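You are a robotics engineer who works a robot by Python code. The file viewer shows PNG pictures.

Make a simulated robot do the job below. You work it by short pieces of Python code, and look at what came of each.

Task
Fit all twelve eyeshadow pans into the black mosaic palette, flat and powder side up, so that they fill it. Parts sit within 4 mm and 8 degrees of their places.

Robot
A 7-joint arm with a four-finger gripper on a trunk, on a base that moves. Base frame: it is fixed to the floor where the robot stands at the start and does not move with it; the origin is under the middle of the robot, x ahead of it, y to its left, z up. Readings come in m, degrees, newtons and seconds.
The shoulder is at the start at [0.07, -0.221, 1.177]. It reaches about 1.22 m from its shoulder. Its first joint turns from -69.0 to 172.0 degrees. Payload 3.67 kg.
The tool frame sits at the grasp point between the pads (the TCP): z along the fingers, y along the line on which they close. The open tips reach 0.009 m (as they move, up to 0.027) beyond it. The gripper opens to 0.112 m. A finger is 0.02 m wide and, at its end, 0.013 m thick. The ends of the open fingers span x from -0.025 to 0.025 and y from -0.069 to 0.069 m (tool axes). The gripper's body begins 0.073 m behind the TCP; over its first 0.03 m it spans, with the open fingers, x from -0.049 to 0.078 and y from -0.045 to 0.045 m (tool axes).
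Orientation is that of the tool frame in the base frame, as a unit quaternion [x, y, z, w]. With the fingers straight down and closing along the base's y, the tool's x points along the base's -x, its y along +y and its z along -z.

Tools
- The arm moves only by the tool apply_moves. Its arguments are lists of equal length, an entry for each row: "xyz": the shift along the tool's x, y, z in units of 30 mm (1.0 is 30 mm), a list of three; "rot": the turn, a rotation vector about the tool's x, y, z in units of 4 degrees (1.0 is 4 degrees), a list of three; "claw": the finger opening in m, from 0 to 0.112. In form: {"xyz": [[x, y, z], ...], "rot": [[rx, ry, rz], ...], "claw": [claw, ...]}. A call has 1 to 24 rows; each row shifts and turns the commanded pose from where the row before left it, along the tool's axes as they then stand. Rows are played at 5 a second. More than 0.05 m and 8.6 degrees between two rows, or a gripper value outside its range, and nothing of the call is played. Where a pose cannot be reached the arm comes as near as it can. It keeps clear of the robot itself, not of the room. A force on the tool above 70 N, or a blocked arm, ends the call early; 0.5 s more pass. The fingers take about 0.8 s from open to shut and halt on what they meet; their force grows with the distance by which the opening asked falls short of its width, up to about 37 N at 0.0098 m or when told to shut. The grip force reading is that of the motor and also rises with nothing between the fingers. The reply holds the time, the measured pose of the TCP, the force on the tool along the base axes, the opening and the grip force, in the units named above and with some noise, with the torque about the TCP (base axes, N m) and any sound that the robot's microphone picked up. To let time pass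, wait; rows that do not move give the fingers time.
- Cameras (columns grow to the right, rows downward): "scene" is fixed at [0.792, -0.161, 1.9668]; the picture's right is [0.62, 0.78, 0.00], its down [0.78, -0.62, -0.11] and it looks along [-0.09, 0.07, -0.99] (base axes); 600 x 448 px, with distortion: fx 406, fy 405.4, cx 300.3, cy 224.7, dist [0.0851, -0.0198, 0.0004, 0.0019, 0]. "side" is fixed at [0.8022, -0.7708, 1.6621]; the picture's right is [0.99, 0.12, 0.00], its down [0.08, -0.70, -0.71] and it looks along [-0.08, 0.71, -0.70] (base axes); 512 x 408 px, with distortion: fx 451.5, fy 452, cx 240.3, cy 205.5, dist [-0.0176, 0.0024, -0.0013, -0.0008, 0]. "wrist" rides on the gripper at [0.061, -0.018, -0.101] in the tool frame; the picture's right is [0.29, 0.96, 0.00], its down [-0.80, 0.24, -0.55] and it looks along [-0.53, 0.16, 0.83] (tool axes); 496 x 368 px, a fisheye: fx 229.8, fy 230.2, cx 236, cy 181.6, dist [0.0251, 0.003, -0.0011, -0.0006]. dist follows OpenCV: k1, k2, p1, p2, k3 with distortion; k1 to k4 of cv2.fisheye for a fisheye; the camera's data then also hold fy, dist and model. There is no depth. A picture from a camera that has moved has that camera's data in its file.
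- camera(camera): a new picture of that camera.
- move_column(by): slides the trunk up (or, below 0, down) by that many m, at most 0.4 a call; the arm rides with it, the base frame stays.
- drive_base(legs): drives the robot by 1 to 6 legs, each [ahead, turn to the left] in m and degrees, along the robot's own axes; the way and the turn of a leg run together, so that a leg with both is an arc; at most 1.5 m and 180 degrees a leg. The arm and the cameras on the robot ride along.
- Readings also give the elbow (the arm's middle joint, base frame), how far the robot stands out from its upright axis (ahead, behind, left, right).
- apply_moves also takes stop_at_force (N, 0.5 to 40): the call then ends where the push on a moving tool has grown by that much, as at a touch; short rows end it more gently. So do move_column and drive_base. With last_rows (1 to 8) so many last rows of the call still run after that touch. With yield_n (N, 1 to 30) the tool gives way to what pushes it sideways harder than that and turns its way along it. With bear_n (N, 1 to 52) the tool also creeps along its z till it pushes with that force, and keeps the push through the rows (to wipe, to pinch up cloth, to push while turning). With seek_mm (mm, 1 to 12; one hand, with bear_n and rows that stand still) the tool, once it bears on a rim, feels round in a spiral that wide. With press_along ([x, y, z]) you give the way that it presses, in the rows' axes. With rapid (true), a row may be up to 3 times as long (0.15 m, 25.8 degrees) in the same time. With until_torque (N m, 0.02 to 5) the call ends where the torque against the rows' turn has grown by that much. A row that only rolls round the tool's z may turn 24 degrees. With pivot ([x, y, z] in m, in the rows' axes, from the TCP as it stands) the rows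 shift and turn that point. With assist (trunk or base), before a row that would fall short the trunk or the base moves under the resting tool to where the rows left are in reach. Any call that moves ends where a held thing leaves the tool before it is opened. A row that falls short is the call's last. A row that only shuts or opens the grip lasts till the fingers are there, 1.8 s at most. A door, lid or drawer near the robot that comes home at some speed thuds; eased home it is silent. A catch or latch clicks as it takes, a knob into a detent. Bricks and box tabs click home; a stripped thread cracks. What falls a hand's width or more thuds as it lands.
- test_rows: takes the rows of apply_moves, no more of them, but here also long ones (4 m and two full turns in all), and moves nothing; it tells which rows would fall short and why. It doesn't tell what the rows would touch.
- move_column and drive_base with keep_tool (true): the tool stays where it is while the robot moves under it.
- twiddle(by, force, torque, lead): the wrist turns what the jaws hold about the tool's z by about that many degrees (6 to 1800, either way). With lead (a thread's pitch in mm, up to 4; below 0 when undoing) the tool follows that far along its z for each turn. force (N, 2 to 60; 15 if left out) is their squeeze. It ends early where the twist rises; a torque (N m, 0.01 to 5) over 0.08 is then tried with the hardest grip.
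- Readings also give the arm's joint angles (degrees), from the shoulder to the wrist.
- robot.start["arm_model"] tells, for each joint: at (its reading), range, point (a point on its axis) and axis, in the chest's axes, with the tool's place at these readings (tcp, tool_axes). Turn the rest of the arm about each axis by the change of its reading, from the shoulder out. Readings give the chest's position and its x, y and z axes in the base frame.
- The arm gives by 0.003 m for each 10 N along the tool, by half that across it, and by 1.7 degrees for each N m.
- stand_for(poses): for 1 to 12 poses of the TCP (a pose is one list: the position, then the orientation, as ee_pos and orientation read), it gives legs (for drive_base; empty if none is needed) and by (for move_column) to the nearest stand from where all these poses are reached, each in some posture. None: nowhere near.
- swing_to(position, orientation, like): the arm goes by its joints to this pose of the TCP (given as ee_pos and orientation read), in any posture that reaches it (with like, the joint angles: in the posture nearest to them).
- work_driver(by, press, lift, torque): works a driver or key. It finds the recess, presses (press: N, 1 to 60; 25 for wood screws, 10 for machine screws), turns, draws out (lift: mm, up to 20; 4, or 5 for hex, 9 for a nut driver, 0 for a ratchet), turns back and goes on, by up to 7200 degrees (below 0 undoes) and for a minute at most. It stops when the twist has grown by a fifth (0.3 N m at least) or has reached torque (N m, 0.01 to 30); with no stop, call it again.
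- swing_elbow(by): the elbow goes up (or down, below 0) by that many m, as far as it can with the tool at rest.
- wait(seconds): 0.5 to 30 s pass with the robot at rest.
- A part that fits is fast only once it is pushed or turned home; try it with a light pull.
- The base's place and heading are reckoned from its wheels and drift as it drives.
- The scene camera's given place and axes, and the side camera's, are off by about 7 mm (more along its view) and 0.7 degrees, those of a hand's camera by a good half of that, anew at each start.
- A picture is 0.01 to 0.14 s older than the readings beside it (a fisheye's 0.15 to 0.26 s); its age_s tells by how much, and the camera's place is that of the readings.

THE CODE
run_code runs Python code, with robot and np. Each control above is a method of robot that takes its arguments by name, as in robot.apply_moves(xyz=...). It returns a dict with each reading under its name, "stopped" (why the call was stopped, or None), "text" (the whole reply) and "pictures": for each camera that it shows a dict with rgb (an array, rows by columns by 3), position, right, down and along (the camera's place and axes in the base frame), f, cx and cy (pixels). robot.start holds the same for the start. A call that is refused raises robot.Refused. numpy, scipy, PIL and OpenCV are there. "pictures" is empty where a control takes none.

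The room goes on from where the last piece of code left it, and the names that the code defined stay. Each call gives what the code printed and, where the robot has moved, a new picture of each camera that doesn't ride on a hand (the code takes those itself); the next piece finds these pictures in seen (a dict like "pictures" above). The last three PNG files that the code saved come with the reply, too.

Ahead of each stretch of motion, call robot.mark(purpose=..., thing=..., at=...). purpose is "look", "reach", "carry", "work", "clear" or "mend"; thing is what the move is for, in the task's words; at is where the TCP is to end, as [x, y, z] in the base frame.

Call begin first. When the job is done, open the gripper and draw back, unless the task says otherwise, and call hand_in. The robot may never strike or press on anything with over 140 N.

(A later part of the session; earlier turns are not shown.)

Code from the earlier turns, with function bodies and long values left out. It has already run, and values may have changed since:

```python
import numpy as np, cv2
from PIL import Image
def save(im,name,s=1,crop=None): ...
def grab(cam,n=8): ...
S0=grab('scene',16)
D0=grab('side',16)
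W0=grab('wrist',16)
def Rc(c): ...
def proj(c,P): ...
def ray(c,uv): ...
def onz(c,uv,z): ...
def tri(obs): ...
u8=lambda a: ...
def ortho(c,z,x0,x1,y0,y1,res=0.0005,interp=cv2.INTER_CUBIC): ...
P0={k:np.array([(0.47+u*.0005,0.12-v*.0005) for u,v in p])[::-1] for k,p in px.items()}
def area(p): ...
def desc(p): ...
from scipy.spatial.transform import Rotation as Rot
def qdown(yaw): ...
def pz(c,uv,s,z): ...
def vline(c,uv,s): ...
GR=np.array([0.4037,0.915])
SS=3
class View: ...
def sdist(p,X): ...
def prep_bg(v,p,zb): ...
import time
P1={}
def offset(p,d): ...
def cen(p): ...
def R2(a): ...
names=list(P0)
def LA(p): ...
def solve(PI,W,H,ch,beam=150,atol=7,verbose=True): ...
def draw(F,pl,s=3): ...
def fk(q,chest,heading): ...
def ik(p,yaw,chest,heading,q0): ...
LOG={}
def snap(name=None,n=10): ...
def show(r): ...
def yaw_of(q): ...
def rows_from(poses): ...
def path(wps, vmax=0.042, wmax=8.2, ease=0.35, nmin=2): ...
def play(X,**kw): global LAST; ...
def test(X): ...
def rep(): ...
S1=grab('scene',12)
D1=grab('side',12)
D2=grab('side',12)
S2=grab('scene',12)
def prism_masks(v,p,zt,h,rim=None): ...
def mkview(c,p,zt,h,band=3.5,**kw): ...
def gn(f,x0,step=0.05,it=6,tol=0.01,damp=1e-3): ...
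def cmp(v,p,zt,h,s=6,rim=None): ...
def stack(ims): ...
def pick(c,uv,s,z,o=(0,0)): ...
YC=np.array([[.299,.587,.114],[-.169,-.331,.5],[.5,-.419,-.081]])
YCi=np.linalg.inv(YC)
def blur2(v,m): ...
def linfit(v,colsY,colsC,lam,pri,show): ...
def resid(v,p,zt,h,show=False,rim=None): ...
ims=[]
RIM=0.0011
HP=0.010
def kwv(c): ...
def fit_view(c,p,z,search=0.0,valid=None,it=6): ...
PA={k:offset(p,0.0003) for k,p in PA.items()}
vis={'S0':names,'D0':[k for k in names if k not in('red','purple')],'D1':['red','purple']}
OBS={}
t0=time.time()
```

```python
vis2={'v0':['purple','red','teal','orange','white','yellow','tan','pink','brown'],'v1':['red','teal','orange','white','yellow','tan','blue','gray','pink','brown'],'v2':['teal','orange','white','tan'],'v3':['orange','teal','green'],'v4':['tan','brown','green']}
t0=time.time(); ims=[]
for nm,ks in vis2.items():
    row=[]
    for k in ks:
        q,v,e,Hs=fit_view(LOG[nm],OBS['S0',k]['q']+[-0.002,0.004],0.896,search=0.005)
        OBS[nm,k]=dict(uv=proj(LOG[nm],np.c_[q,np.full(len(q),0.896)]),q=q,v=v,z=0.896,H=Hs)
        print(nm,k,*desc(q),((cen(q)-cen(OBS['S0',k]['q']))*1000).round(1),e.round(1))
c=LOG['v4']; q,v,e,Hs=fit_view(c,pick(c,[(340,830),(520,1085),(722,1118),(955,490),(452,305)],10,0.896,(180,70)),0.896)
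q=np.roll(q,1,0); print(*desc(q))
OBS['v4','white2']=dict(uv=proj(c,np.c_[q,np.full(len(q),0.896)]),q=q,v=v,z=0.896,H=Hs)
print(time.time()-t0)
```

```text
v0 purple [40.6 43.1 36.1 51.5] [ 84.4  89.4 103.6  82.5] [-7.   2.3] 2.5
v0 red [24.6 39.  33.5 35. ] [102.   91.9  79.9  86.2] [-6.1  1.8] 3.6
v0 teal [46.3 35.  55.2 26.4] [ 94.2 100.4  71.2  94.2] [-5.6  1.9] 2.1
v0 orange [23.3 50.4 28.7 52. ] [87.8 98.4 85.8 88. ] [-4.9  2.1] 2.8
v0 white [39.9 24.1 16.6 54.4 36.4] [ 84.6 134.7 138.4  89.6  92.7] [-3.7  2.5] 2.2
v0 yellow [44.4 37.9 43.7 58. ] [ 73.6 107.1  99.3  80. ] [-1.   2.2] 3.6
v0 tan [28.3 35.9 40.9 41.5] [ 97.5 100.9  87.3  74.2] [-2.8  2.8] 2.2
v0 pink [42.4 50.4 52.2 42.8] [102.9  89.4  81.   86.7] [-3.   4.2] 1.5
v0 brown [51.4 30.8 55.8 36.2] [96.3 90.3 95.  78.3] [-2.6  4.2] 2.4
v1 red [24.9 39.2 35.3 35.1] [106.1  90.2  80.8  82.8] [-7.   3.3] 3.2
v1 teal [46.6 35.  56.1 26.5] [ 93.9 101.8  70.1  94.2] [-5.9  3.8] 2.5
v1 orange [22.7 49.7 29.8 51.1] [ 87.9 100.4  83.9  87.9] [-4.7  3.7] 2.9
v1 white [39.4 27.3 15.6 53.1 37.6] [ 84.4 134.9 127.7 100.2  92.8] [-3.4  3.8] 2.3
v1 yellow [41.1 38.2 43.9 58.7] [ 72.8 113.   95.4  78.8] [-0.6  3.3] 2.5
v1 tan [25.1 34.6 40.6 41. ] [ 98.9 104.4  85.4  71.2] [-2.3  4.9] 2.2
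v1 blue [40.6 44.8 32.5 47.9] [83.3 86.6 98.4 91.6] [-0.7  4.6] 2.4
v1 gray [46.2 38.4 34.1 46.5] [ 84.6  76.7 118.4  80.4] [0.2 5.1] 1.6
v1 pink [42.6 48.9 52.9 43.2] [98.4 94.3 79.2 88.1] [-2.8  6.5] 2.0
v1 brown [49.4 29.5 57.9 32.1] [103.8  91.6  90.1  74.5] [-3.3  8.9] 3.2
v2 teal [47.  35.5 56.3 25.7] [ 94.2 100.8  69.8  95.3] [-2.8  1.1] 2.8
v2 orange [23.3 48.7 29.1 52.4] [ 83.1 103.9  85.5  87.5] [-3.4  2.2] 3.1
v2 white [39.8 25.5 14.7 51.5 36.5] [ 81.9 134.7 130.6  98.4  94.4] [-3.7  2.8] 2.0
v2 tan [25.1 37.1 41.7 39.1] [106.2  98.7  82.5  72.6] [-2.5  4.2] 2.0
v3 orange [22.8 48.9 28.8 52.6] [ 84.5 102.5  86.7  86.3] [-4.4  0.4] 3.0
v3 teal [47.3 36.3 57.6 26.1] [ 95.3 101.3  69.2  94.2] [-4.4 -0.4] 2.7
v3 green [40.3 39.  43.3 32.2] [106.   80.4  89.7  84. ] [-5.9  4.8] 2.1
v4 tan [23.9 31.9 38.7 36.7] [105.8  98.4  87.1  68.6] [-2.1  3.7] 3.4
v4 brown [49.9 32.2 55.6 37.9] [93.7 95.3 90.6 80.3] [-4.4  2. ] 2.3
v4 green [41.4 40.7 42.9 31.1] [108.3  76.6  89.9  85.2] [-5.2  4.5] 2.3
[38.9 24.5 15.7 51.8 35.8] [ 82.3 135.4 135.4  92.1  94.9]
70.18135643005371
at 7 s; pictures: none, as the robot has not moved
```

```python
for nm in ('v0','v1','v2','v3','v4'):
    c=LOG[nm]; R=Rot.from_quat(c['read']['orientation']).as_matrix(); print(nm,((c['position']-c['read']['ee_pos'])@R*1000).round(1),(Rc(c)@R).round(4).ravel())
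def corr(c,d):
    # d: shift (mm) and turn (deg) in the camera's own axes
    q=dict(c); M=Rc(c); U,_,Vt=np.linalg.svd(M); M=U@Vt
    q['position']=c['position']+np.array(d[:3])*1e-3@M; M2=Rot.from_rotvec(np.radians(d[3:6])).as_matrix().T@M
    q['right'],q['down'],q['along']=M2; return q
def BA(OBS,x0=None,extra=None,nextra=0):
    keys=sorted({k for _,k in OBS}); views=sorted({n for n,_ in OBS if LOG[n]['model']=='fisheye'})
    idx={};n=19+6*len(views)+nextra; init=np.zeros(n); init[18]=896
    ini=[]
    for k in keys:
        q=[o['q'] for (nm,kk),o in OBS.items() if kk==k][0]; idx[k]=slice(n,n+q.size); n+=q.size; ini.append(q.ravel()*1000)
    init=np.r_[init,np.concatenate(ini)]
    def cams(x):
        C={}
        for nm in {n for n,_ in OBS}:
            if nm[0]=='S': C[nm]=corr(LOG[nm],x[6:12])
            elif nm[0]=='D': C[nm]=corr(LOG[nm],x[12:18])
            else: i=19+6*views.index(nm); C[nm]=corr(LOG[nm],x[:6]+x[i:i+6])
        return C
    def f(x):
        C=cams(x); r=[x[:3]/4,x[3:6]/0.4,x[6:9]/8,x[9:12]/.7,x[12:15]/8,x[15:18]/.7]
        for i,nm in enumerate(views):
            s=3 if nm=='v0' else 1; r.append(x[19+6*i:25+6*i]/(s*np.array([.3,.3,.3,.05,.05,.05])))
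        for (nm,k),o in OBS.items():
            p=x[idx[k]].reshape(-1,2)*1e-3; d=(proj(C[nm],np.c_[p,np.full(len(p),x[18]*1e-3)])-o['uv']).ravel()/(0.45 if nm[0] not in 'SD' else 0.25)
            r.append(d/(1+(d/2)**2)**0.25)
        if extra: r.append(extra(x[:6],x[19+6*len(views):19+6*len(views)+nextra]))
        return np.concatenate(r)
    x,r,Hs=gn(f,init,step=0.01,it=15,tol=0.002,damp=1e-7); sd=np.sqrt(np.diag(np.linalg.inv(Hs)))
    print('rms',np.sqrt(np.mean(r**2)).round(2),'hand',x[:6].round(2),sd[:6].round(2),'z',x[18].round(2),sd[18].round(2)); print('scene',x[6:12].round(2),'side',x[12:18].round(2))
    return x,{k:x[idx[k]].reshape(-1,2)*1e-3 for k in keys},cams(x),views
x,PB,C,views=BA(OBS)
print(x[19:19+6*len(views)].reshape(-1,6).round(2))
for k in PB: print(k,cen(PB[k]).round(4),round(area(PB[k])*1e6),*desc(PB[k]))
print(sum(area(PB[k]) for k in names)*1e6)
ims=[]
for nm,a,b in (('v0',(120,80),(300,145)),('v2',(150,80),(270,125)),('v4',(170,85),(255,115))):
    im=u8(LOG[nm]['rgb']); ims.append(np.hstack([cv2.resize(im[o[1]:o[1]+100,o[0]:o[0]+70],None,fx=6,fy=6,interpolation=cv2.INTER_CUBIC) for o in (a,b)]))
Image.fromarray(np.hstack(ims[:2])).save('a.png');Image.fromarray(ims[2]).save('b.png')
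```

```text
v0 [  60.3  -19.5 -101. ] [ 0.289   0.9573  0.0019 -0.797   0.2418 -0.5535 -0.5304  0.1585  0.8329]
v1 [  60.1  -20.4 -101.6] [ 0.2911  0.9567  0.     -0.7968  0.2424 -0.5535 -0.5295  0.1611  0.8329]
v2 [  61.5  -19.3 -100.1] [ 2.871e-01  9.579e-01  4.000e-04 -7.976e-01  2.393e-01 -5.537e-01
 -5.305e-01  1.587e-01  8.327e-01]
v3 [  61.3  -19.4 -102.3] [ 2.889e-01  9.573e-01  8.000e-04 -7.973e-01  2.411e-01 -5.534e-01
 -5.299e-01  1.592e-01  8.329e-01]
v4 [  61.1  -19.4 -100.6] [ 2.885e-01  9.575e-01  2.000e-04 -7.977e-01  2.405e-01 -5.531e-01
 -5.296e-01  1.594e-01  8.331e-01]
rms 0.92 hand [ 0.88  5.53  5.15  0.45 -0.04  0.31] [1.95 2.67 2.9  0.1  0.13 0.17] z 893.35 3.52
scene [-18.54   8.32 -13.92   0.77   1.26  -0.06] side [-12.92   2.62   1.92   0.66   0.93   0.35]
[[ 0.68  0.3  -0.22 -0.08  0.19 -0.1 ]
 [ 0.    0.01  0.41 -0.02  0.01 -0.04]
 [ 0.05 -0.26 -0.79  0.05  0.03 -0.  ]
 [ 0.1   0.36  0.29 -0.03 -0.03  0.04]
 [-0.22 -0.11  0.15  0.02 -0.04  0.02]]
blue [ 1.1257 -0.222 ] 1612 [38.8 43.3 33.1 46.8] [84.  88.7 97.  90.2]
brown [ 0.8837 -0.073 ] 1751 [50.1 30.5 56.1 36. ] [95.9 93.9 91.6 78.7]
gray [ 1.131  -0.1372] 1526 [40.9 34.9 34.7 47.6] [ 80.4  89.2 111.1  79.2]
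green [0.9064 0.0032] 1401 [40.8 38.3 42.7 29.6] [104.8  80.   87.7  87.5]
orange [ 0.82   -0.2223] 1320 [23.  49.6 28.9 52.7] [ 85.1 101.9  85.9  87.2]
pink [ 1.0071 -0.0937] 2058 [41.5 49.5 51.5 40.1] [104.   89.   79.   87.9]
purple [ 0.537  -0.0775] 1907 [41.7 44.1 37.8 52.6] [ 84.6  90.2 102.5  82.7]
red [ 0.6093 -0.1108] 1084 [24.1 39.6 34.3 35.6] [103.3  92.3  79.5  84.9]
tan [ 1.0561 -0.194 ] 1157 [24.4 35.2 39.3 39.3] [101.8 100.9  84.7  72.6]
teal [ 0.7454 -0.1517] 1578 [47.3 36.  56.9 26.2] [ 94.1 101.3  69.5  95.1]
white [ 0.9172 -0.2488] 1735 [39.6 24.7 15.7 51.9 36.4] [ 82.  136.  132.4  95.   94.5]
white2 [ 0.9727 -0.2588] 1710 [39.  24.5 15.8 51.8 36. ] [ 82.3 135.3 135.5  92.2  94.7]
yellow [ 1.0561 -0.2866] 1874 [39.9 37.  42.2 57.4] [ 74.5 109.4  99.5  76.5]
19001.982922903517
at 7 s; pictures: a.png, b.png
```

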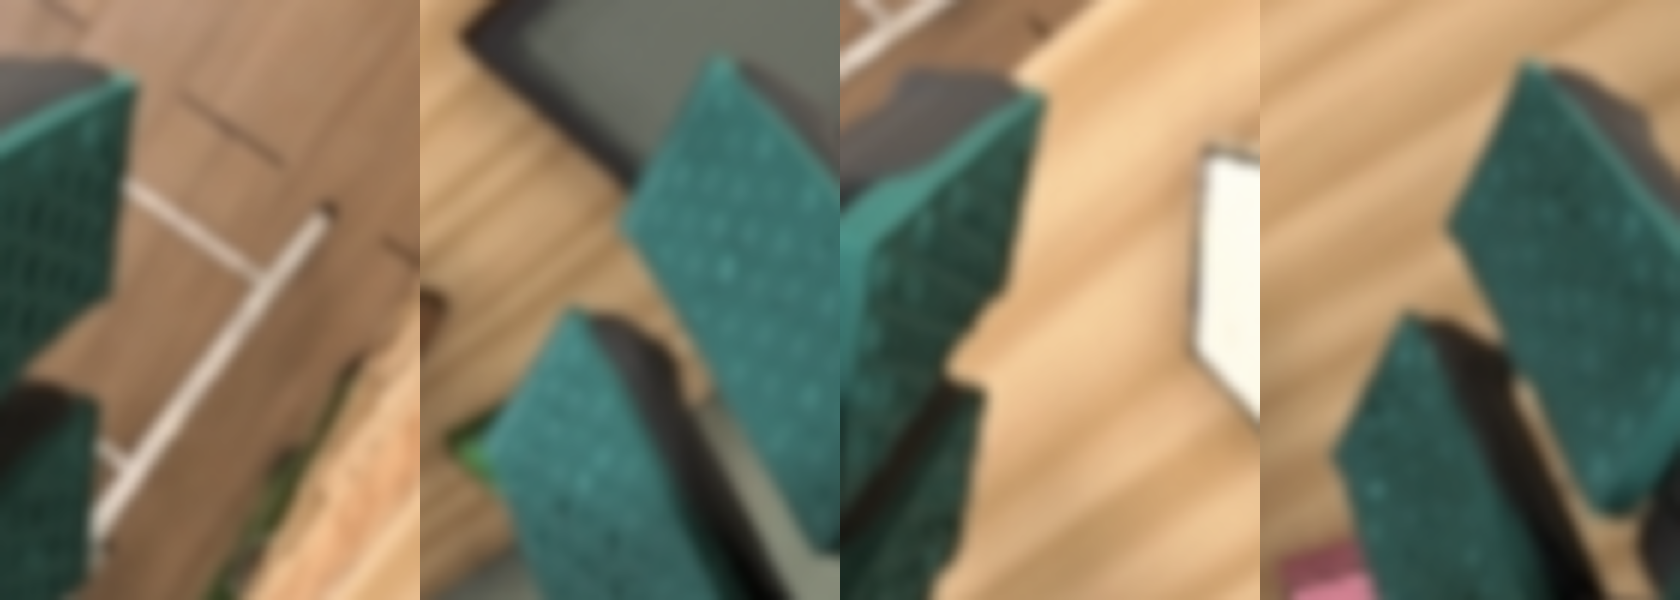

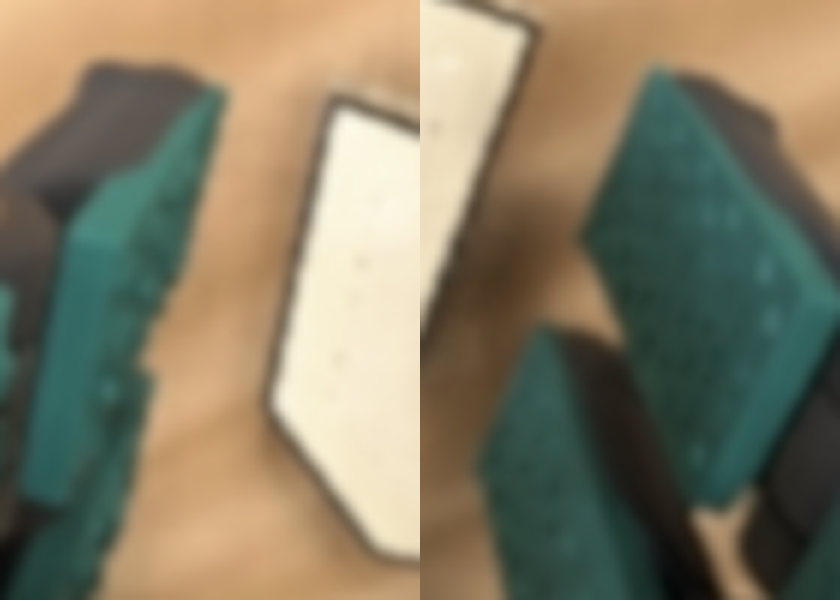

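```python
CAM_T=np.array([0.0609,-0.0195,-0.1009])
Ms=[Rc(LOG[nm])@Rot.from_quat(LOG[nm]['read']['orientation']).as_matrix() for nm in ('v0','v1','v2','v3','v4')]
U,_,Vt=np.linalg.svd(np.mean(Ms,0)); CAM_R=U@Vt; print(CAM_R.round(4))
CT=dict(W0); CT.update(position=CAM_T,right=CAM_R[0],down=CAM_R[1],along=CAM_R[2])
def tool_of(c):
    R=Rc(c).T@CAM_R; return c['position']-R@CAM_T,R
def cp(uv,o,dx): return (np.array(uv,float)-[dx,0]+.5)/6-.5+o
TIP=[(0.112,np.r_[cp([(137,77),(111,297),(101,403)],(120,80),0),cp([(722,52),(619,220),(574,305),(482,447)],(300,145),420)],[0,1,2,4,5,6,7]),
(0.0748,np.r_[cp([(1048,95),(1008,288),(987,391),(958,560)],(150,80),840),cp([(1527,58),(1446,224),(1408,310),(1333,455)],(270,125),1260)],range(8)),
(0.0495,np.r_[cp([(228,88),(183,282),(156,376),(120,545)],(170,85),0),cp([(657,63),(579,236),(541,323),(475,472)],(255,115),420)],range(8))]
def tipres(d,e):
    c=corr(CT,d); r=[e[0]/0.6,e[3]/0.5,e[4]/0.5,e[5]/0.5]
    for i,(w,uv,ii) in enumerate(TIP):
        z=(np.array([9,21,25])[i]+e[i])*1e-3; a=0.025+e[3]*1e-3; b=0.005+e[4]*1e-3; h=w/2+e[5]*1e-3
        P=np.array([[x,s*h,z] for s in (-1,1) for x in (a,b,-b,-a)])[list(ii)]
        r+=list((proj(c,P)-uv).ravel()/0.6)
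    return np.array(r)
xx,r,Hs=gn(lambda x:np.r_[tipres(x[:6],x[6:]),x[:3]/4,x[3:6]/0.4],np.zeros(12),step=0.01,it=10,tol=0.001,damp=1e-8); print('tips only',xx.round(2),np.sqrt(np.mean(r**2)))
x,PB,C,views=BA(OBS,extra=tipres,nextra=6); e=x[19+6*len(views):25+6*len(views)]; print('tips',e.round(2),tipres(x[:6],e).round(1))
print('camera in tool',corr(CT,x[:6])['position'])
for k in PB: print(k,cen(PB[k]).round(4),round(area(PB[k])*1e6),*desc(PB[k]))
print(sum(area(PB[k]) for k in names)*1e6); print(tool_of(LOG['v4']))
```

```text
[[ 2.889e-01  9.574e-01  7.000e-04]
 [-7.973e-01  2.410e-01 -5.534e-01]
 [-5.300e-01  1.594e-01  8.329e-01]]
tips only [-0.55  1.97  5.11  0.09 -0.03  0.06 -0.07  1.    0.16  0.02  0.29  0.32] 0.536035728248006
rms 0.88 hand [-0.49  2.75  5.39  0.44 -0.06  0.14] [0.22 0.4  0.81 0.09 0.08 0.08] z 890.77 0.96
scene [-20.48   7.79 -14.36   0.73   1.2   -0.2 ] side [-14.09   5.19  -0.4    0.63   0.88   0.23]
tips [-0.03  1.11  0.3  -0.05  0.27  0.29] [-0.1 -0.1  0.5  0.6 -0.1 -0.1 -0.4 -0.1 -0.4  0.3 -1.3 -0.5  0.8  0.3
 -0.4 -0.1  1.1 -0.5 -0.1 -1.2 -0.5  1.1  0.2  0.   0.4 -0.5  0.4 -1.1
  0.4  0.5 -0.5  0.2  0.2 -0.2  0.6 -0.2 -0.6  0.1  0.5  0.7  0.3 -1.
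 -0.8 -0.3  0.1  0.4  0.1  0.4  0.2 -0.1]
camera in tool [ 0.05570395 -0.01844516 -0.09793271]
blue [ 1.1254 -0.2236] 1620 [38.9 43.3 33.2 46.9] [83.9 88.8 96.9 90.3]
brown [ 0.8823 -0.0749] 1759 [50.2 30.5 56.2 36. ] [95.8 94.  91.5 78.7]
gray [ 1.1305 -0.1386] 1535 [41.  35.  34.9 47.7] [ 80.5  89.3 110.9  79.3]
green [0.9049 0.0015] 1405 [40.9 38.4 42.8 29.6] [104.8  80.   87.7  87.5]
orange [ 0.8188 -0.2247] 1326 [23.  49.8 29.  52.8] [ 85.  101.9  85.9  87.2]
pink [ 1.0062 -0.0953] 2065 [41.6 49.7 51.6 40.1] [104.1  89.   78.9  88. ]
purple [ 0.5348 -0.0803] 1914 [41.8 44.2 37.9 52.7] [ 84.6  90.2 102.5  82.7]
red [ 0.6074 -0.1135] 1088 [24.2 39.7 34.3 35.6] [103.3  92.3  79.4  85. ]
tan [ 1.0557 -0.1957] 1164 [24.4 35.4 39.3 39.4] [101.7 101.   84.6  72.7]
teal [ 0.7439 -0.1541] 1586 [47.4 36.1 57.  26.3] [ 94.1 101.3  69.5  95.2]
white [ 0.9163 -0.2511] 1743 [39.6 24.7 15.8 52.1 36.4] [ 82.1 136.1 132.4  95.   94.5]
white2 [ 0.9721 -0.261 ] 1729 [39.2 24.6 15.9 52.1 36.2] [ 82.3 135.2 135.4  92.3  94.7]
yellow [ 1.0558 -0.2886] 1882 [40.  37.1 42.3 57.5] [ 74.6 109.3  99.7  76.5]
19087.02266425848
(array([ 0.96874534, -0.26610121,  0.94156897]), array([[-0.93895274, -0.34400622, -0.00524048],
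       [-0.3440255 ,  0.93895433,  0.0033501 ],
       [ 0.00376812,  0.00494844, -0.99998066]]))
at 7 s; pictures: none, as the robot has not moved
```

```python
HE=x[:6].copy(); SC=x[6:12].copy(); SD=x[12:18].copy(); ZT=x[18]*1e-3
def cc(nm):
    c=LOG[nm] if isinstance(nm,str) else nm
    return corr(c,HE) if c['model']=='fisheye' else corr(c,SC if c['f']==406 else SD)
def pal_polys(g):
    # g: x,y (mm, centre), theta(deg), W,H,chamfer,rim,z_rim,z_floor, outer chamfer extra
    W,H,ch,rw=g[3:7]; F=np.array([[0,0],[W,0],[W,H],[ch,H],[0,H-ch]],float)
    O=offset(F,np.array([rw,rw,rw,rw+g[9],rw])); T=lambda p:((p-[W/2,H/2])@R2(np.radians(g[2])).T+g[:2])*1e-3
    return T(F),T(O)
def pal_view(c,g,valid=None,band=4):
    F,O=pal_polys(g); zt=ZT-HP
    v=View(c,np.r_[np.c_[O,np.full(5,g[7]*1e-3)],np.c_[O,np.full(5,zt)]],valid=valid,**kwv(c))
    ds=lambda b:cv2.resize(b.reshape(v.shape).astype(np.float32),(v.u1-v.u0,v.v1-v.v0),interpolation=cv2.INTER_AREA)
    X=v.plane(zt); d=np.maximum(sdist(O,X),0); xx=(X-O.mean(0))/0.1; gr=(X-O.mean(0))@GR
    bs=[np.exp(-d/0.004),np.exp(-d/0.012),np.exp(-d/0.006)*xx[:,0],np.exp(-d/0.006)*xx[:,1],xx@[GR[1],-GR[0]]]+[np.clip(1-abs(gr-k)/0.02,0,1) for k in np.arange(-0.1,0.101,0.02)]
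    v.bg=[ds(b) for b in bs]
    X=v.plane(g[8]*1e-3); d=np.maximum(-sdist(F,X),0); xx=(X-O.mean(0))/0.1
    v.fl=[ds(b) for b in (np.ones(len(X)),xx[:,0],xx[:,1],np.exp(-d/0.005),np.exp(-d/0.005)*xx[:,0],np.exp(-d/0.005)*xx[:,1])]
    ms=pal_masks(v,g); m=ds(sum(ms[1:]))>0.3
    v.sel=(cv2.distanceTransform((~m).astype(np.uint8),cv2.DIST_L2,3)<band)&v.valid
    # leave out the gold lettering
    L=(np.array([[-36,-g[4]/2-11],[36,-g[4]/2-11],[36,-g[4]/2+1],[-36,-g[4]/2+1]])@R2(np.radians(g[2])).T+g[:2])*1e-3
    v.sel&=cv2.dilate(ds(v.face(np.c_[L,np.full(4,g[7]*1e-3)])),np.ones((3,3)))<0.05
    return v
def pal_masks(v,g):
    F,O=pal_polys(g); zr,zf,zt=g[7]*1e-3,g[8]*1e-3,ZT-HP; Z=lambda p,z:np.c_[p,np.full(len(p),z)]
    op=v.face(Z(F,zr)); fl=np.minimum(op,v.face(Z(F,zf))); top=v.face(Z(O,zr)); sides=0*op
    for i in range(5):
        j=(i+1)%5; e=O[j]-O[i]
        if np.array([e[1],-e[0]])@(v.c['position'][:2]-O[i])>0.002: sides=sides+v.face(np.r_[Z(O[[i,j]],zr),Z(O[[j,i]],zt)])
    return [fl,top-op,op-fl,sides]
def pal_res(v,g,show=False):
    bb=[blur2(v,m) for m in pal_masks(v,g)]; CC=[]
    for i in (0,1):
        ms=[b[i] for b in bb]; out=1-sum(ms); CC.append(ms[1:]+[ms[0]*b for b in v.fl]+[out*b for b in v.bg])
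    N=len(CC[0]); lam=np.full(N,1e-3); pri=np.zeros((N,3)); lam[1:3]=3; pri[1:3]=30
    return linfit(v,CC[0],CC[1],lam,pri,show)
o=onz(cc('S0'),proj(S0,np.array([[0.57+u*.00025,0.1-w_*.00025,0.888] for u,w_ in [(88,532),(790,803),(983,292)]])),0.889)[:,:2]*1000
g=np.r_[(o[0]+o[2])/2,np.degrees(np.arctan2(*(o[1]-o[0])[::-1])),172,121,17,9,889,883,0]; print(g)
t0=time.time()
VP=[pal_view(cc(n),g) for n in ('S0','D1','v1')]
def f(x): 
    return np.concatenate([pal_res(v,x[:10]+np.r_[(x[10+2*i:12+2*i] if i<2 else [0,0]),np.zeros(8)]) for i,v in enumerate(VP)]+[x[10:]*20])
xg,r,Hs=gn(f,np.r_[g,0,0,0,0],step=0.1,it=8,tol=0.02); print(xg.round(2),np.sqrt(np.mean(r**2)),time.time()-t0)
GP=xg[:10].copy()
ims=[]
for v in VP:
    im=pal_res(v,GP,True); ims.append(cv2.resize(u8(np.hstack([v.img,im,np.where(v.sel[...,None],128+3*(v.img-im),0)])),None,fx=4,fy=4,interpolation=cv2.INTER_NEAREST))
Image.fromarray(stack(ims)).save('a.png')
print('inner area',GP[3]*GP[4]-GP[5]**2/2)
```

```text
[700.54868063   4.34743129 -21.05658601 172.         121.
  17.           9.         889.         883.           0.        ]
[ 6.9924e+02  3.5200e+00 -2.0610e+01  1.7269e+02  1.2174e+02  1.8770e+01
  8.3000e+00  8.9371e+02  8.8792e+02  2.7000e-01  1.1600e+00 -6.0000e-02
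  1.8900e+00  2.8000e-01] 3.2485654073083126 17.433098077774048
inner area 20846.64643928321
at 7 s; pictures: a.png
```

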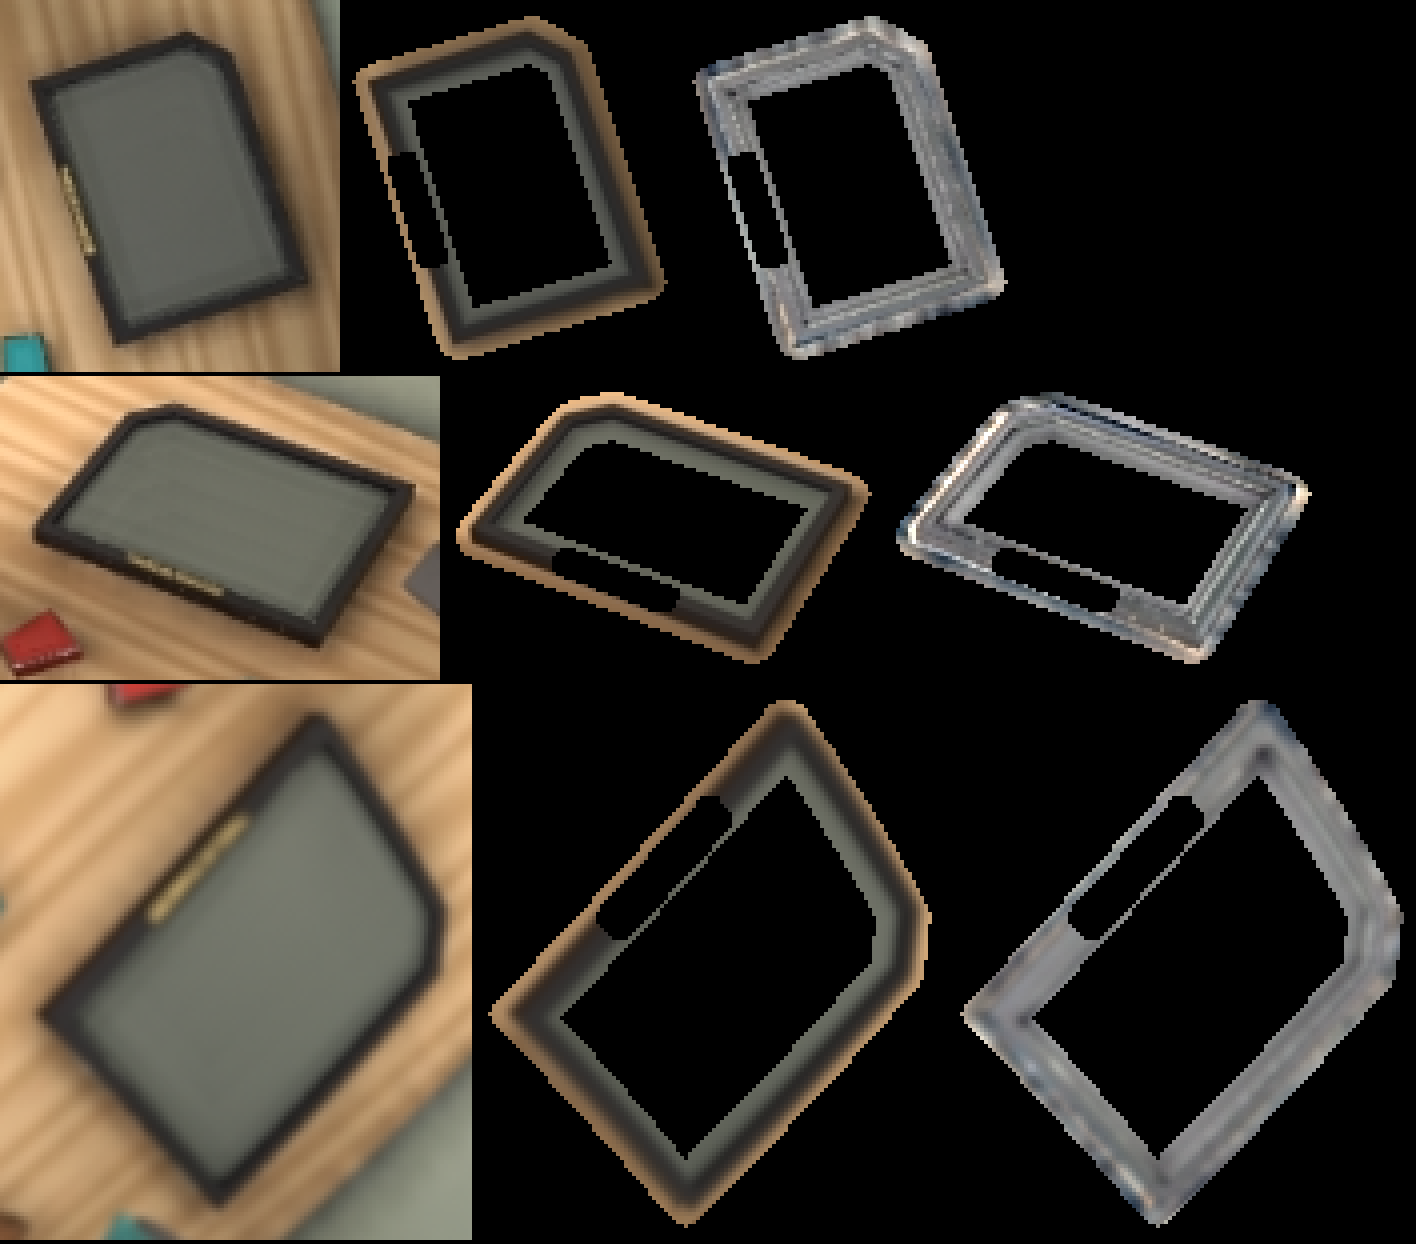

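```python
np.set_printoptions(suppress=True,linewidth=160)
SH={k:(PB[k]-cen(PB[k]))*1000 for k in names}; SH['white']=(PB['white2']-cen(PB['white2']))*1000
PI={k:offset(SH[k],0.75) for k in names}
print(sum(area(p) for p in PI.values()))
t0=time.time()
F,st=solve(PI,172.2,121.2,18.3,beam=250); print(time.time()-t0)
if st:
    ims=[draw(F,s[2]) for s in st[:4]]; ims+= [ims[0]*0]*(4-len(ims))
    Image.fromarray(np.vstack([np.hstack(ims[:2]),np.hstack(ims[2:])])).save('a.png')
```

```text
20557.760591051243
0 2 [443, 589]
1 20 [440, 440, 448, 456, 459]
2 205 [453, 457, 459, 466, 470]
3 1945 [471, 478, 483, 483, 484]
4 1499 [473, 490, 491, 495, 496]
5 1269 [495, 505, 509, 510, 510]
6 519 [511, 542, 543, 543, 547]
7 716 [525, 528, 534, 537, 547]
8 555 [561, 563, 563, 568, 568]
9 141 [621, 669, 671, 681, 684]
10 52 [785, 809, 811, 835, 858]
11 0 []
63.781585693359375
at 7 s; pictures: none, as the robot has not moved
```

```python
LOG['S1']=S1; LOG['D2']=D2
def tile(nm,p,half=0.04,n=250,gain=1):
    m=cen(p); im=ortho(cc(nm),ZT,m[0]-half,m[0]+half,m[1]-half,m[1]+half,2*half/n,cv2.INTER_LANCZOS4)[:n,:n]*gain
    return u8(im)
Image.fromarray(np.vstack([np.hstack([tile(nm,PB[k]) for k in ks]) for nm in ('S1','D1','v1') for ks in (names[:6],names[6:])])).save('a.png')
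Image.fromarray(np.hstack([tile(nm,PB['pink'],0.05,380) for nm in ('S2','D1','v2','v3')])).save('b.png')
```

```text
at 7 s; pictures: a.png, b.png
```

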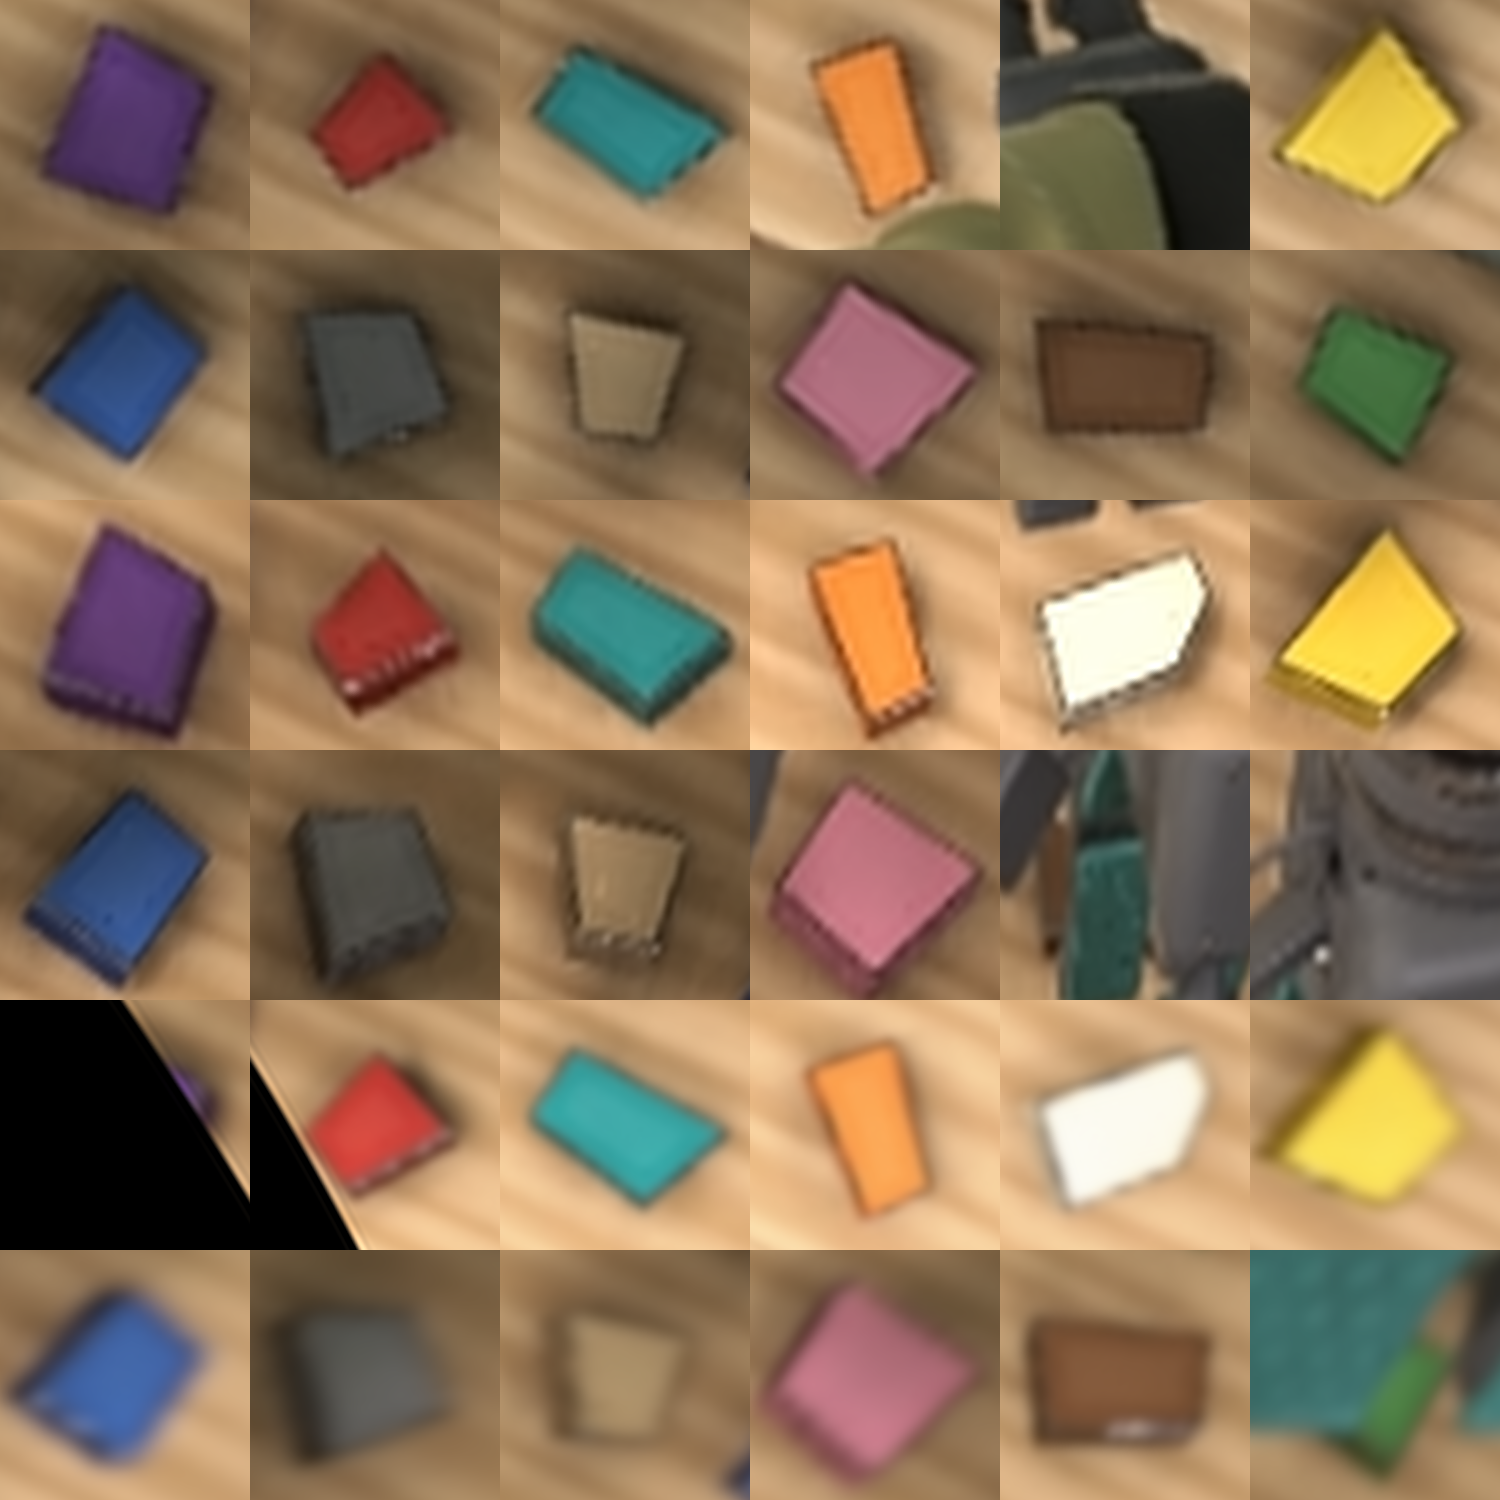

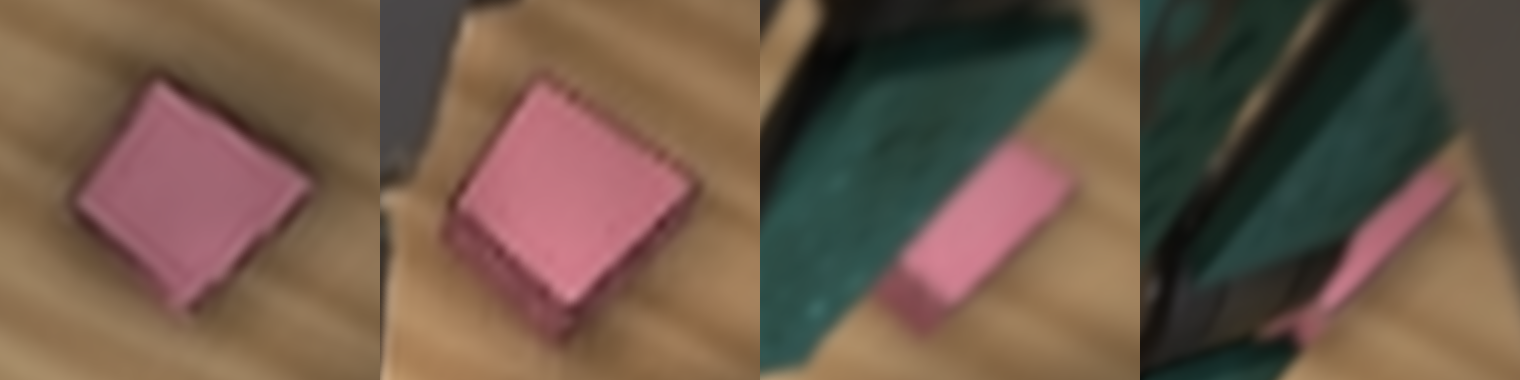

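```python
def mir(p): return (p*[-1,1])[::-1]
res={}
t0=time.time()
for flips in (('pink',),('pink','yellow')):
    PI={k:offset(mir(SH[k]) if k in flips else SH[k],0.75) for k in names}
    F,st=solve(PI,172.2,121.2,18.3,beam=150,verbose=False); res[flips]=st; print(flips,[round(s[0]) for s in st[:5]],time.time()-t0)
ims=[draw(F,s[2]) for st in res.values() for s in st[:2]]
if ims:
    ims+= [ims[0]*0]*(4-len(ims)); Image.fromarray(np.vstack([np.hstack(ims[:2]),np.hstack(ims[2:])])).save('a.png')
Image.fromarray(np.hstack([tile(nm,PB['yellow'],0.045,380) for nm in ('S2','D1','D2','v2')])).save('b.png')
```

```text
('pink',) [] 42.8668475151062
('pink', 'yellow') [] 83.30733966827393
at 7 s; pictures: b.png
```

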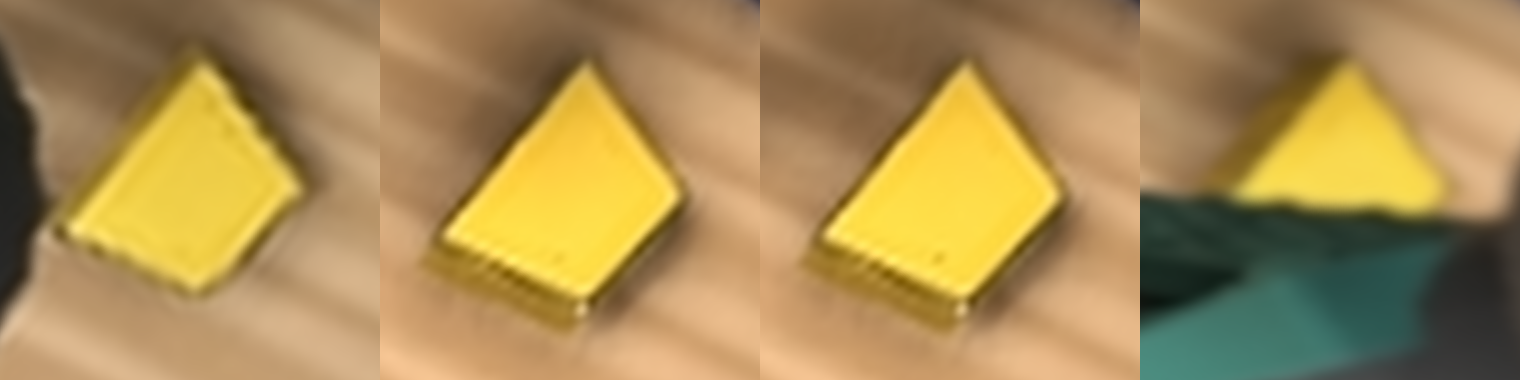

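```python
def gridsearch(PI,nc,nr,W,H,beam=3000,sl=1.2,sa=2.5,allow=()):
    # each cell: sides top,left,bottom,right (CCW from the top-right corner); angles TR,TL,BL,BR
    opts=[]
    for k,p in PI.items():
        if k=='white': continue
        for m in ((0,1) if k in allow else (0,)):
            L,A,_=LA(mir(p) if m else p)
            for r in range(4): opts.append((k,m,r,np.roll(L,-r),np.roll(A,-r)))
    L,A,_=LA(PI['white']); c=L[1]/2**.5
    st=[(0,[('white',0,0,np.array([L[0]+c,L[2]+c,L[3],L[4]]),np.array([A[0],90,A[3],A[4]]))])]
    for n in range(1,nc*nr):
        i,j=divmod(n,nc); new=[]
        for s,pl in st:
            used={q[0] for q in pl}
            for o in opts:
                if o[0] in used: continue
                l,a=o[3],o[4]; c=s
                if j>0: c+=((pl[n-1][3][3]-l[1])/sl)**2
                if i>0: c+=((pl[n-nc][3][2]-l[0])/sl)**2
                if i==0: c+=((a[1]+pl[n-1][4][0]-180)/sa)**2
                elif j==0: c+=((a[1]+pl[n-nc][4][2]-180)/sa)**2
                else: c+=((a[1]+pl[n-1][4][0]+pl[n-nc][4][2]+pl[n-nc-1][4][3]-360)/sa/1.4)**2
                if j==nc-1: c+=((a[0]-90)/sa*1.4)**2 if i==0 else ((a[0]+pl[n-nc][4][3]-180)/sa)**2
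                if i==nr-1: c+=((a[2]-90)/sa*1.4)**2 if j==0 else ((a[2]+pl[n-1][4][3]-180)/sa)**2
                if j==nc-1 and i==nr-1: c+=((a[3]-90)/sa*1.4)**2
                if i==0 and j==nc-1: c+=((sum(q[3][0] for q in pl)+l[0]-W)/2.5)**2
                if i==nr-1 and j==0: c+=((sum(q[3][1] for q in pl[::nc])+l[1]-H)/2.5)**2
                if c<150: new.append((c,pl+[o]))
        new.sort(key=lambda s:s[0]); st=new[:beam]
    return st
PI={k:offset(SH[k],0.85) for k in names}
for nc,nr in ((4,3),(3,4)):
    st=gridsearch(PI,nc,nr,172.7,121.7,beam=1500,allow=('pink','yellow'))
    print(nc,nr,[(round(s[0]),[(q[0],q[1],q[2]) for q in s[1]]) for s in st[:2]])
out=[]
for i,a in enumerate(names):
    La,Aa,_=LA(PI[a])
    for b in names[i+1:]:
      for m in ((0,1) if b=='pink' else (0,)):
        Lb,Ab,_=LA(mir(PI[b]) if m else PI[b])
        for u in range(len(La)):
            for w_ in range(len(Lb)):
                c=((La[u]-Lb[w_])/1.0)**2+((Aa[u]+Ab[(w_+1)%len(Lb)]-180)/2.5)**2+((Aa[(u+1)%len(La)]+Ab[w_]-180)/2.5)**2
                if c<6: out.append((round(float(c),1),a,u,b,m,w_,round(float(La[u]),1)))
for o in sorted(out): print(o)
```

```text
4 3 []
3 4 []
(1.1, 'red', 3, 'brown', 0, 3, 37.2)
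(2.0, 'red', 1, 'pink', 1, 3, 41.5)
(2.3, 'purple', 0, 'blue', 0, 1, 43.6)
(2.5, 'teal', 1, 'gray', 0, 2, 38.0)
(2.6, 'orange', 3, 'white', 0, 3, 54.6)
(2.6, 'yellow', 2, 'green', 0, 0, 44.1)
(2.7, 'white', 4, 'tan', 0, 1, 38.0)
(3.1, 'yellow', 0, 'tan', 0, 3, 41.8)
(3.2, 'orange', 2, 'brown', 0, 1, 30.8)
(3.5, 'purple', 3, 'white', 0, 3, 54.6)
(3.8, 'gray', 0, 'pink', 1, 2, 42.9)
(4.3, 'orange', 1, 'pink', 0, 1, 51.4)
(4.9, 'red', 1, 'pink', 0, 0, 41.5)
(5.6, 'blue', 1, 'green', 0, 2, 44.9)
(5.6, 'teal', 0, 'gray', 0, 3, 48.9)
(5.8, 'blue', 1, 'gray', 0, 0, 44.9)
(6.0, 'pink', 1, 'brown', 0, 0, 51.5)
at 7 s; pictures: none, as the robot has not moved
```

```python
def guillotine(PI,allow=(),thr=7,keep=4000,sl=1.3,sa=2.8):
    lev={1:[]}
    for i,k in enumerate(names):
        for m in ((0,1) if k in allow else (0,)):
            p=mir(PI[k]) if m else PI[k]; q=p
            if k=='white':
                a,b=p[1]-p[0],p[2]-p[3]; t=np.linalg.solve(np.c_[a,-b],p[3]-p[0]); q=np.array([p[0],p[0]+a*t[0],p[3],p[4]])
            L,A,_=LA(q); lev[1].append(dict(m=1<<i,c=m*1.0,q=q,L=L,A=A,t=(k+('*' if m else ''),p)))
    def arr(l): return np.array([e['m'] for e in l]),np.array([e['c'] for e in l]),np.array([e['L'] for e in l]),np.array([e['A'] for e in l])
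    AR={1:arr(lev[1])}
    for n in range(2,13):
        cand=[]
        for a in range(1,n//2+1):
            b=n-a
            if not lev[a] or not lev[b]: continue
            mb,cb,Lb,Ab=AR[b]; Abn=np.roll(Ab,-1,1)
            for ia,ea in enumerate(lev[a]):
                ok=(mb&ea['m'])==0
                if a==b: ok&=np.arange(len(mb))>ia
                for u in range(4):
                    c=((ea['L'][u]-Lb)/(sl*(1+ea['L'][u]/150)))**2+((ea['A'][u]+Abn-180)/sa)**2+((ea['A'][(u+1)%4]+Ab-180)/sa)**2
                    for ib,w in zip(*np.nonzero((c<thr)&ok[:,None])): cand.append((ea['c']+cb[ib]+c[ib,w],a,ia,u,b,ib,w))
        cand.sort(); lev[n]=[]
        for c,a,ia,u,b,ib,w in cand[:keep*3]:
            ea,eb=lev[a][ia],lev[b][ib]; p=np.roll(ea['q'],-u,0); q=np.roll(eb['q'],-w,0)
            d1=p[1]-p[0];d2=q[0]-q[1]; R=R2(np.arctan2(d1[1],d1[0])-np.arctan2(d2[1],d2[0])); t=(p[0]+p[1])/2-R@(q[0]+q[1])/2
            q=q@R.T+t; Q=np.array([p[2],p[3],q[2],q[3]]); L,A,_=LA(Q)
            if L.max()>182 or L.min()<10: continue
            lev[n].append(dict(m=ea['m']|eb['m'],c=c,q=Q,L=L,A=A,t=(ea['t'],eb['t'],R,t)))
            if len(lev[n])>=keep: break
        if lev[n]: AR[n]=arr(lev[n])
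        print(n,len(lev[n]),end='; ')
    return lev
def flat(t):
    if len(t)==2: return [t]
    return flat(t[0])+[(k,p@t[2].T+t[3]) for k,p in flat(t[1])]
lev=guillotine(PI,allow=('pink','yellow'),thr=9)
for n in range(12,7,-1):
    for e in lev[n][:6]: print(n,round(e['c'],1),e['L'].round(),e['A'].round(),[k for k,_ in flat(e['t'])])
```

```text
2 46; 3 133; 4 358; 5 127; 6 466; 7 662; 8 2063; 9 872; 10 714; 11 284; 12 4000; 12 14.8 [175. 111. 172. 131.] [87. 92. 95. 86.] ['yellow', 'green', 'white', 'tan', 'red', 'brown', 'purple', 'blue', 'orange', 'pink', 'teal', 'gray']
12 14.8 [172. 131. 175. 111.] [95. 86. 87. 92.] ['orange', 'pink', 'teal', 'gray', 'yellow', 'green', 'white', 'tan', 'red', 'brown', 'purple', 'blue']
12 15.0 [175. 111. 172. 131.] [87. 92. 95. 86.] ['green', 'yellow', 'white', 'tan', 'red', 'brown', 'purple', 'blue', 'orange', 'pink', 'teal', 'gray']
12 15.0 [172. 131. 175. 111.] [95. 86. 87. 92.] ['orange', 'pink', 'teal', 'gray', 'green', 'yellow', 'white', 'tan', 'red', 'brown', 'purple', 'blue']
12 15.0 [175. 111. 172. 131.] [87. 92. 95. 86.] ['white', 'tan', 'yellow', 'green', 'red', 'brown', 'purple', 'blue', 'orange', 'pink', 'teal', 'gray']
12 15.1 [172. 131. 175. 111.] [95. 86. 87. 92.] ['orange', 'pink', 'teal', 'gray', 'white', 'tan', 'yellow', 'green', 'red', 'brown', 'purple', 'blue']
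11 24.8 [136. 148. 129. 153.] [84. 94. 88. 95.] ['blue', 'teal', 'gray', 'tan', 'yellow', 'green', 'purple', 'white', 'brown', 'orange', 'pink']
11 24.9 [136. 148. 129. 153.] [84. 94. 88. 95.] ['blue', 'teal', 'gray', 'green', 'yellow', 'tan', 'purple', 'white', 'brown', 'orange', 'pink']
11 25.2 [136. 148. 129. 153.] [84. 94. 88. 95.] ['blue', 'teal', 'gray', 'tan', 'yellow', 'green', 'purple', 'white', 'pink', 'orange', 'brown']
11 25.3 [136. 148. 129. 153.] [84. 94. 88. 95.] ['blue', 'teal', 'gray', 'green', 'yellow', 'tan', 'purple', 'white', 'pink', 'orange', 'brown']
11 25.4 [136. 148. 129. 153.] [84. 94. 88. 95.] ['teal', 'blue', 'gray', 'tan', 'yellow', 'green', 'purple', 'white', 'brown', 'orange', 'pink']
11 25.4 [136. 148. 129. 153.] [84. 94. 88. 95.] ['blue', 'teal', 'gray', 'purple', 'white', 'tan', 'yellow', 'green', 'brown', 'orange', 'pink']
10 29.7 [136. 144. 124. 133.] [ 83.  92.  83. 102.] ['blue', 'teal', 'gray', 'brown', 'orange', 'pink', 'white', 'tan', 'purple', 'yellow']
10 29.9 [157.  97. 150. 145.] [ 79.  98. 100.  83.] ['blue', 'tan', 'yellow', 'green', 'orange', 'teal', 'gray', 'pink*', 'purple', 'white']
10 29.9 [157.  97. 150. 145.] [ 79.  98. 100.  83.] ['blue', 'green', 'yellow', 'tan', 'orange', 'teal', 'gray', 'pink*', 'purple', 'white']
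10 30.1 [150. 145. 157.  97.] [100.  83.  79.  98.] ['orange', 'teal', 'gray', 'pink*', 'purple', 'white', 'blue', 'tan', 'yellow', 'green']
10 30.1 [150. 145. 157.  97.] [100.  83.  79.  98.] ['orange', 'teal', 'gray', 'pink*', 'purple', 'white', 'blue', 'green', 'yellow', 'tan']
10 30.2 [136. 144. 124. 133.] [ 83.  92.  83. 102.] ['blue', 'teal', 'gray', 'pink', 'orange', 'brown', 'white', 'tan', 'purple', 'yellow']
9 20.8 [135. 133. 112. 131.] [ 90.  80. 100.  90.] ['pink', 'red', 'brown', 'yellow', 'tan', 'teal', 'gray', 'purple', 'blue']
9 20.9 [135. 133. 112. 131.] [ 90.  80. 100.  90.] ['pink', 'red', 'brown', 'teal', 'gray', 'purple', 'blue', 'yellow', 'tan']
9 21.0 [120. 142. 107. 135.] [87. 87. 89. 96.] ['tan', 'yellow', 'green', 'teal', 'gray', 'purple', 'white', 'red', 'pink*']
9 21.1 [120. 142. 107. 135.] [87. 87. 89. 96.] ['green', 'yellow', 'tan', 'teal', 'gray', 'purple', 'white', 'red', 'pink*']
9 21.2 [137. 131. 112. 131.] [ 89.  80. 101.  90.] ['brown', 'red', 'pink*', 'yellow', 'tan', 'teal', 'gray', 'purple', 'blue']
9 21.3 [137. 131. 112. 131.] [ 89.  80. 101.  90.] ['pink*', 'red', 'brown', 'yellow', 'tan', 'teal', 'gray', 'purple', 'blue']
8 8.8 [174.  93. 174.  67.] [92. 87. 84. 96.] ['yellow', 'green', 'white', 'tan', 'red', 'brown', 'purple', 'blue']
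8 8.9 [175.  84. 174.  77.] [87. 92. 86. 95.] ['yellow', 'green', 'white', 'tan', 'red', 'brown', 'purple', 'blue']
8 9.0 [174.  93. 174.  67.] [92. 87. 84. 96.] ['green', 'yellow', 'white', 'tan', 'red', 'brown', 'purple', 'blue']
8 9.1 [174.  93. 174.  67.] [92. 87. 84. 96.] ['white', 'tan', 'yellow', 'green', 'red', 'brown', 'purple', 'blue']
8 9.1 [175.  84. 174.  77.] [87. 92. 86. 95.] ['green', 'yellow', 'white', 'tan', 'red', 'brown', 'purple', 'blue']
8 9.1 [175.  84. 174.  77.] [87. 92. 86. 95.] ['white', 'tan', 'yellow', 'green', 'red', 'brown', 'purple', 'blue']
at 7 s; pictures: none, as the robot has not moved
```

```python
lev=guillotine(PI,allow=(),thr=10,keep=20000)
def rigid(A,B):
    a,b=A.mean(0),B.mean(0); H=(A-a).T@(B-b); th=np.arctan2(H[0,1]-H[1,0],H[0,0]+H[1,1]); R=R2(th); return R,b-R@a
W_,H_=172.7,121.7; FR=np.array([[W_,H_],[0,H_],[0,0],[W_,0]]); out=[]
for e in lev[12]:
    if abs(e['A']-90).max()>7: continue
    for r in range(4):
        if abs(np.roll(e['L'],-r)-[W_,H_,W_,H_]).max()>8: continue
        Q=np.roll(e['q'],-r,0); R,t=rigid(Q,FR); pl=[(k,p@R.T+t) for k,p in flat(e['t'])]; w=dict(pl)['white']
        c=e['c']+((Q@R.T+t-FR)**2).sum()/4+((w[1]-[18.5,H_])**2).sum()/9+((w[2]-[0,H_-18.5])**2).sum()/9
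        out.append((c,pl))
out.sort(key=lambda s:s[0]); uniq=[]
for c,pl in out:
    sig=np.array([cen(dict(pl)[k]) for k in names])
    if all(abs(sig-u[2]).max()>6 for u in uniq): uniq.append((c,pl,sig))
    if len(uniq)>=6: break
print([round(u[0],1) for u in uniq])
F=np.array([[0,0],[W_,0],[W_,H_],[18.7,H_],[0,H_-18.7]])
ims=[draw(F,u[1],2.8) for u in uniq]; ims+=[ims[0]*0]*(6-len(ims))
Image.fromarray(np.vstack([np.hstack(ims[:3]),np.hstack(ims[3:])])).save('a.png')
```

```text
2 40; 3 123; 4 319; 5 115; 6 502; 7 601; 8 1933; 9 1159; 10 725; 11 610; 12 3497; [np.float64(16.9), np.float64(46.3), np.float64(47.2), np.float64(49.7), np.float64(316.3), np.float64(622.4)]
at 7 s; pictures: a.png
```

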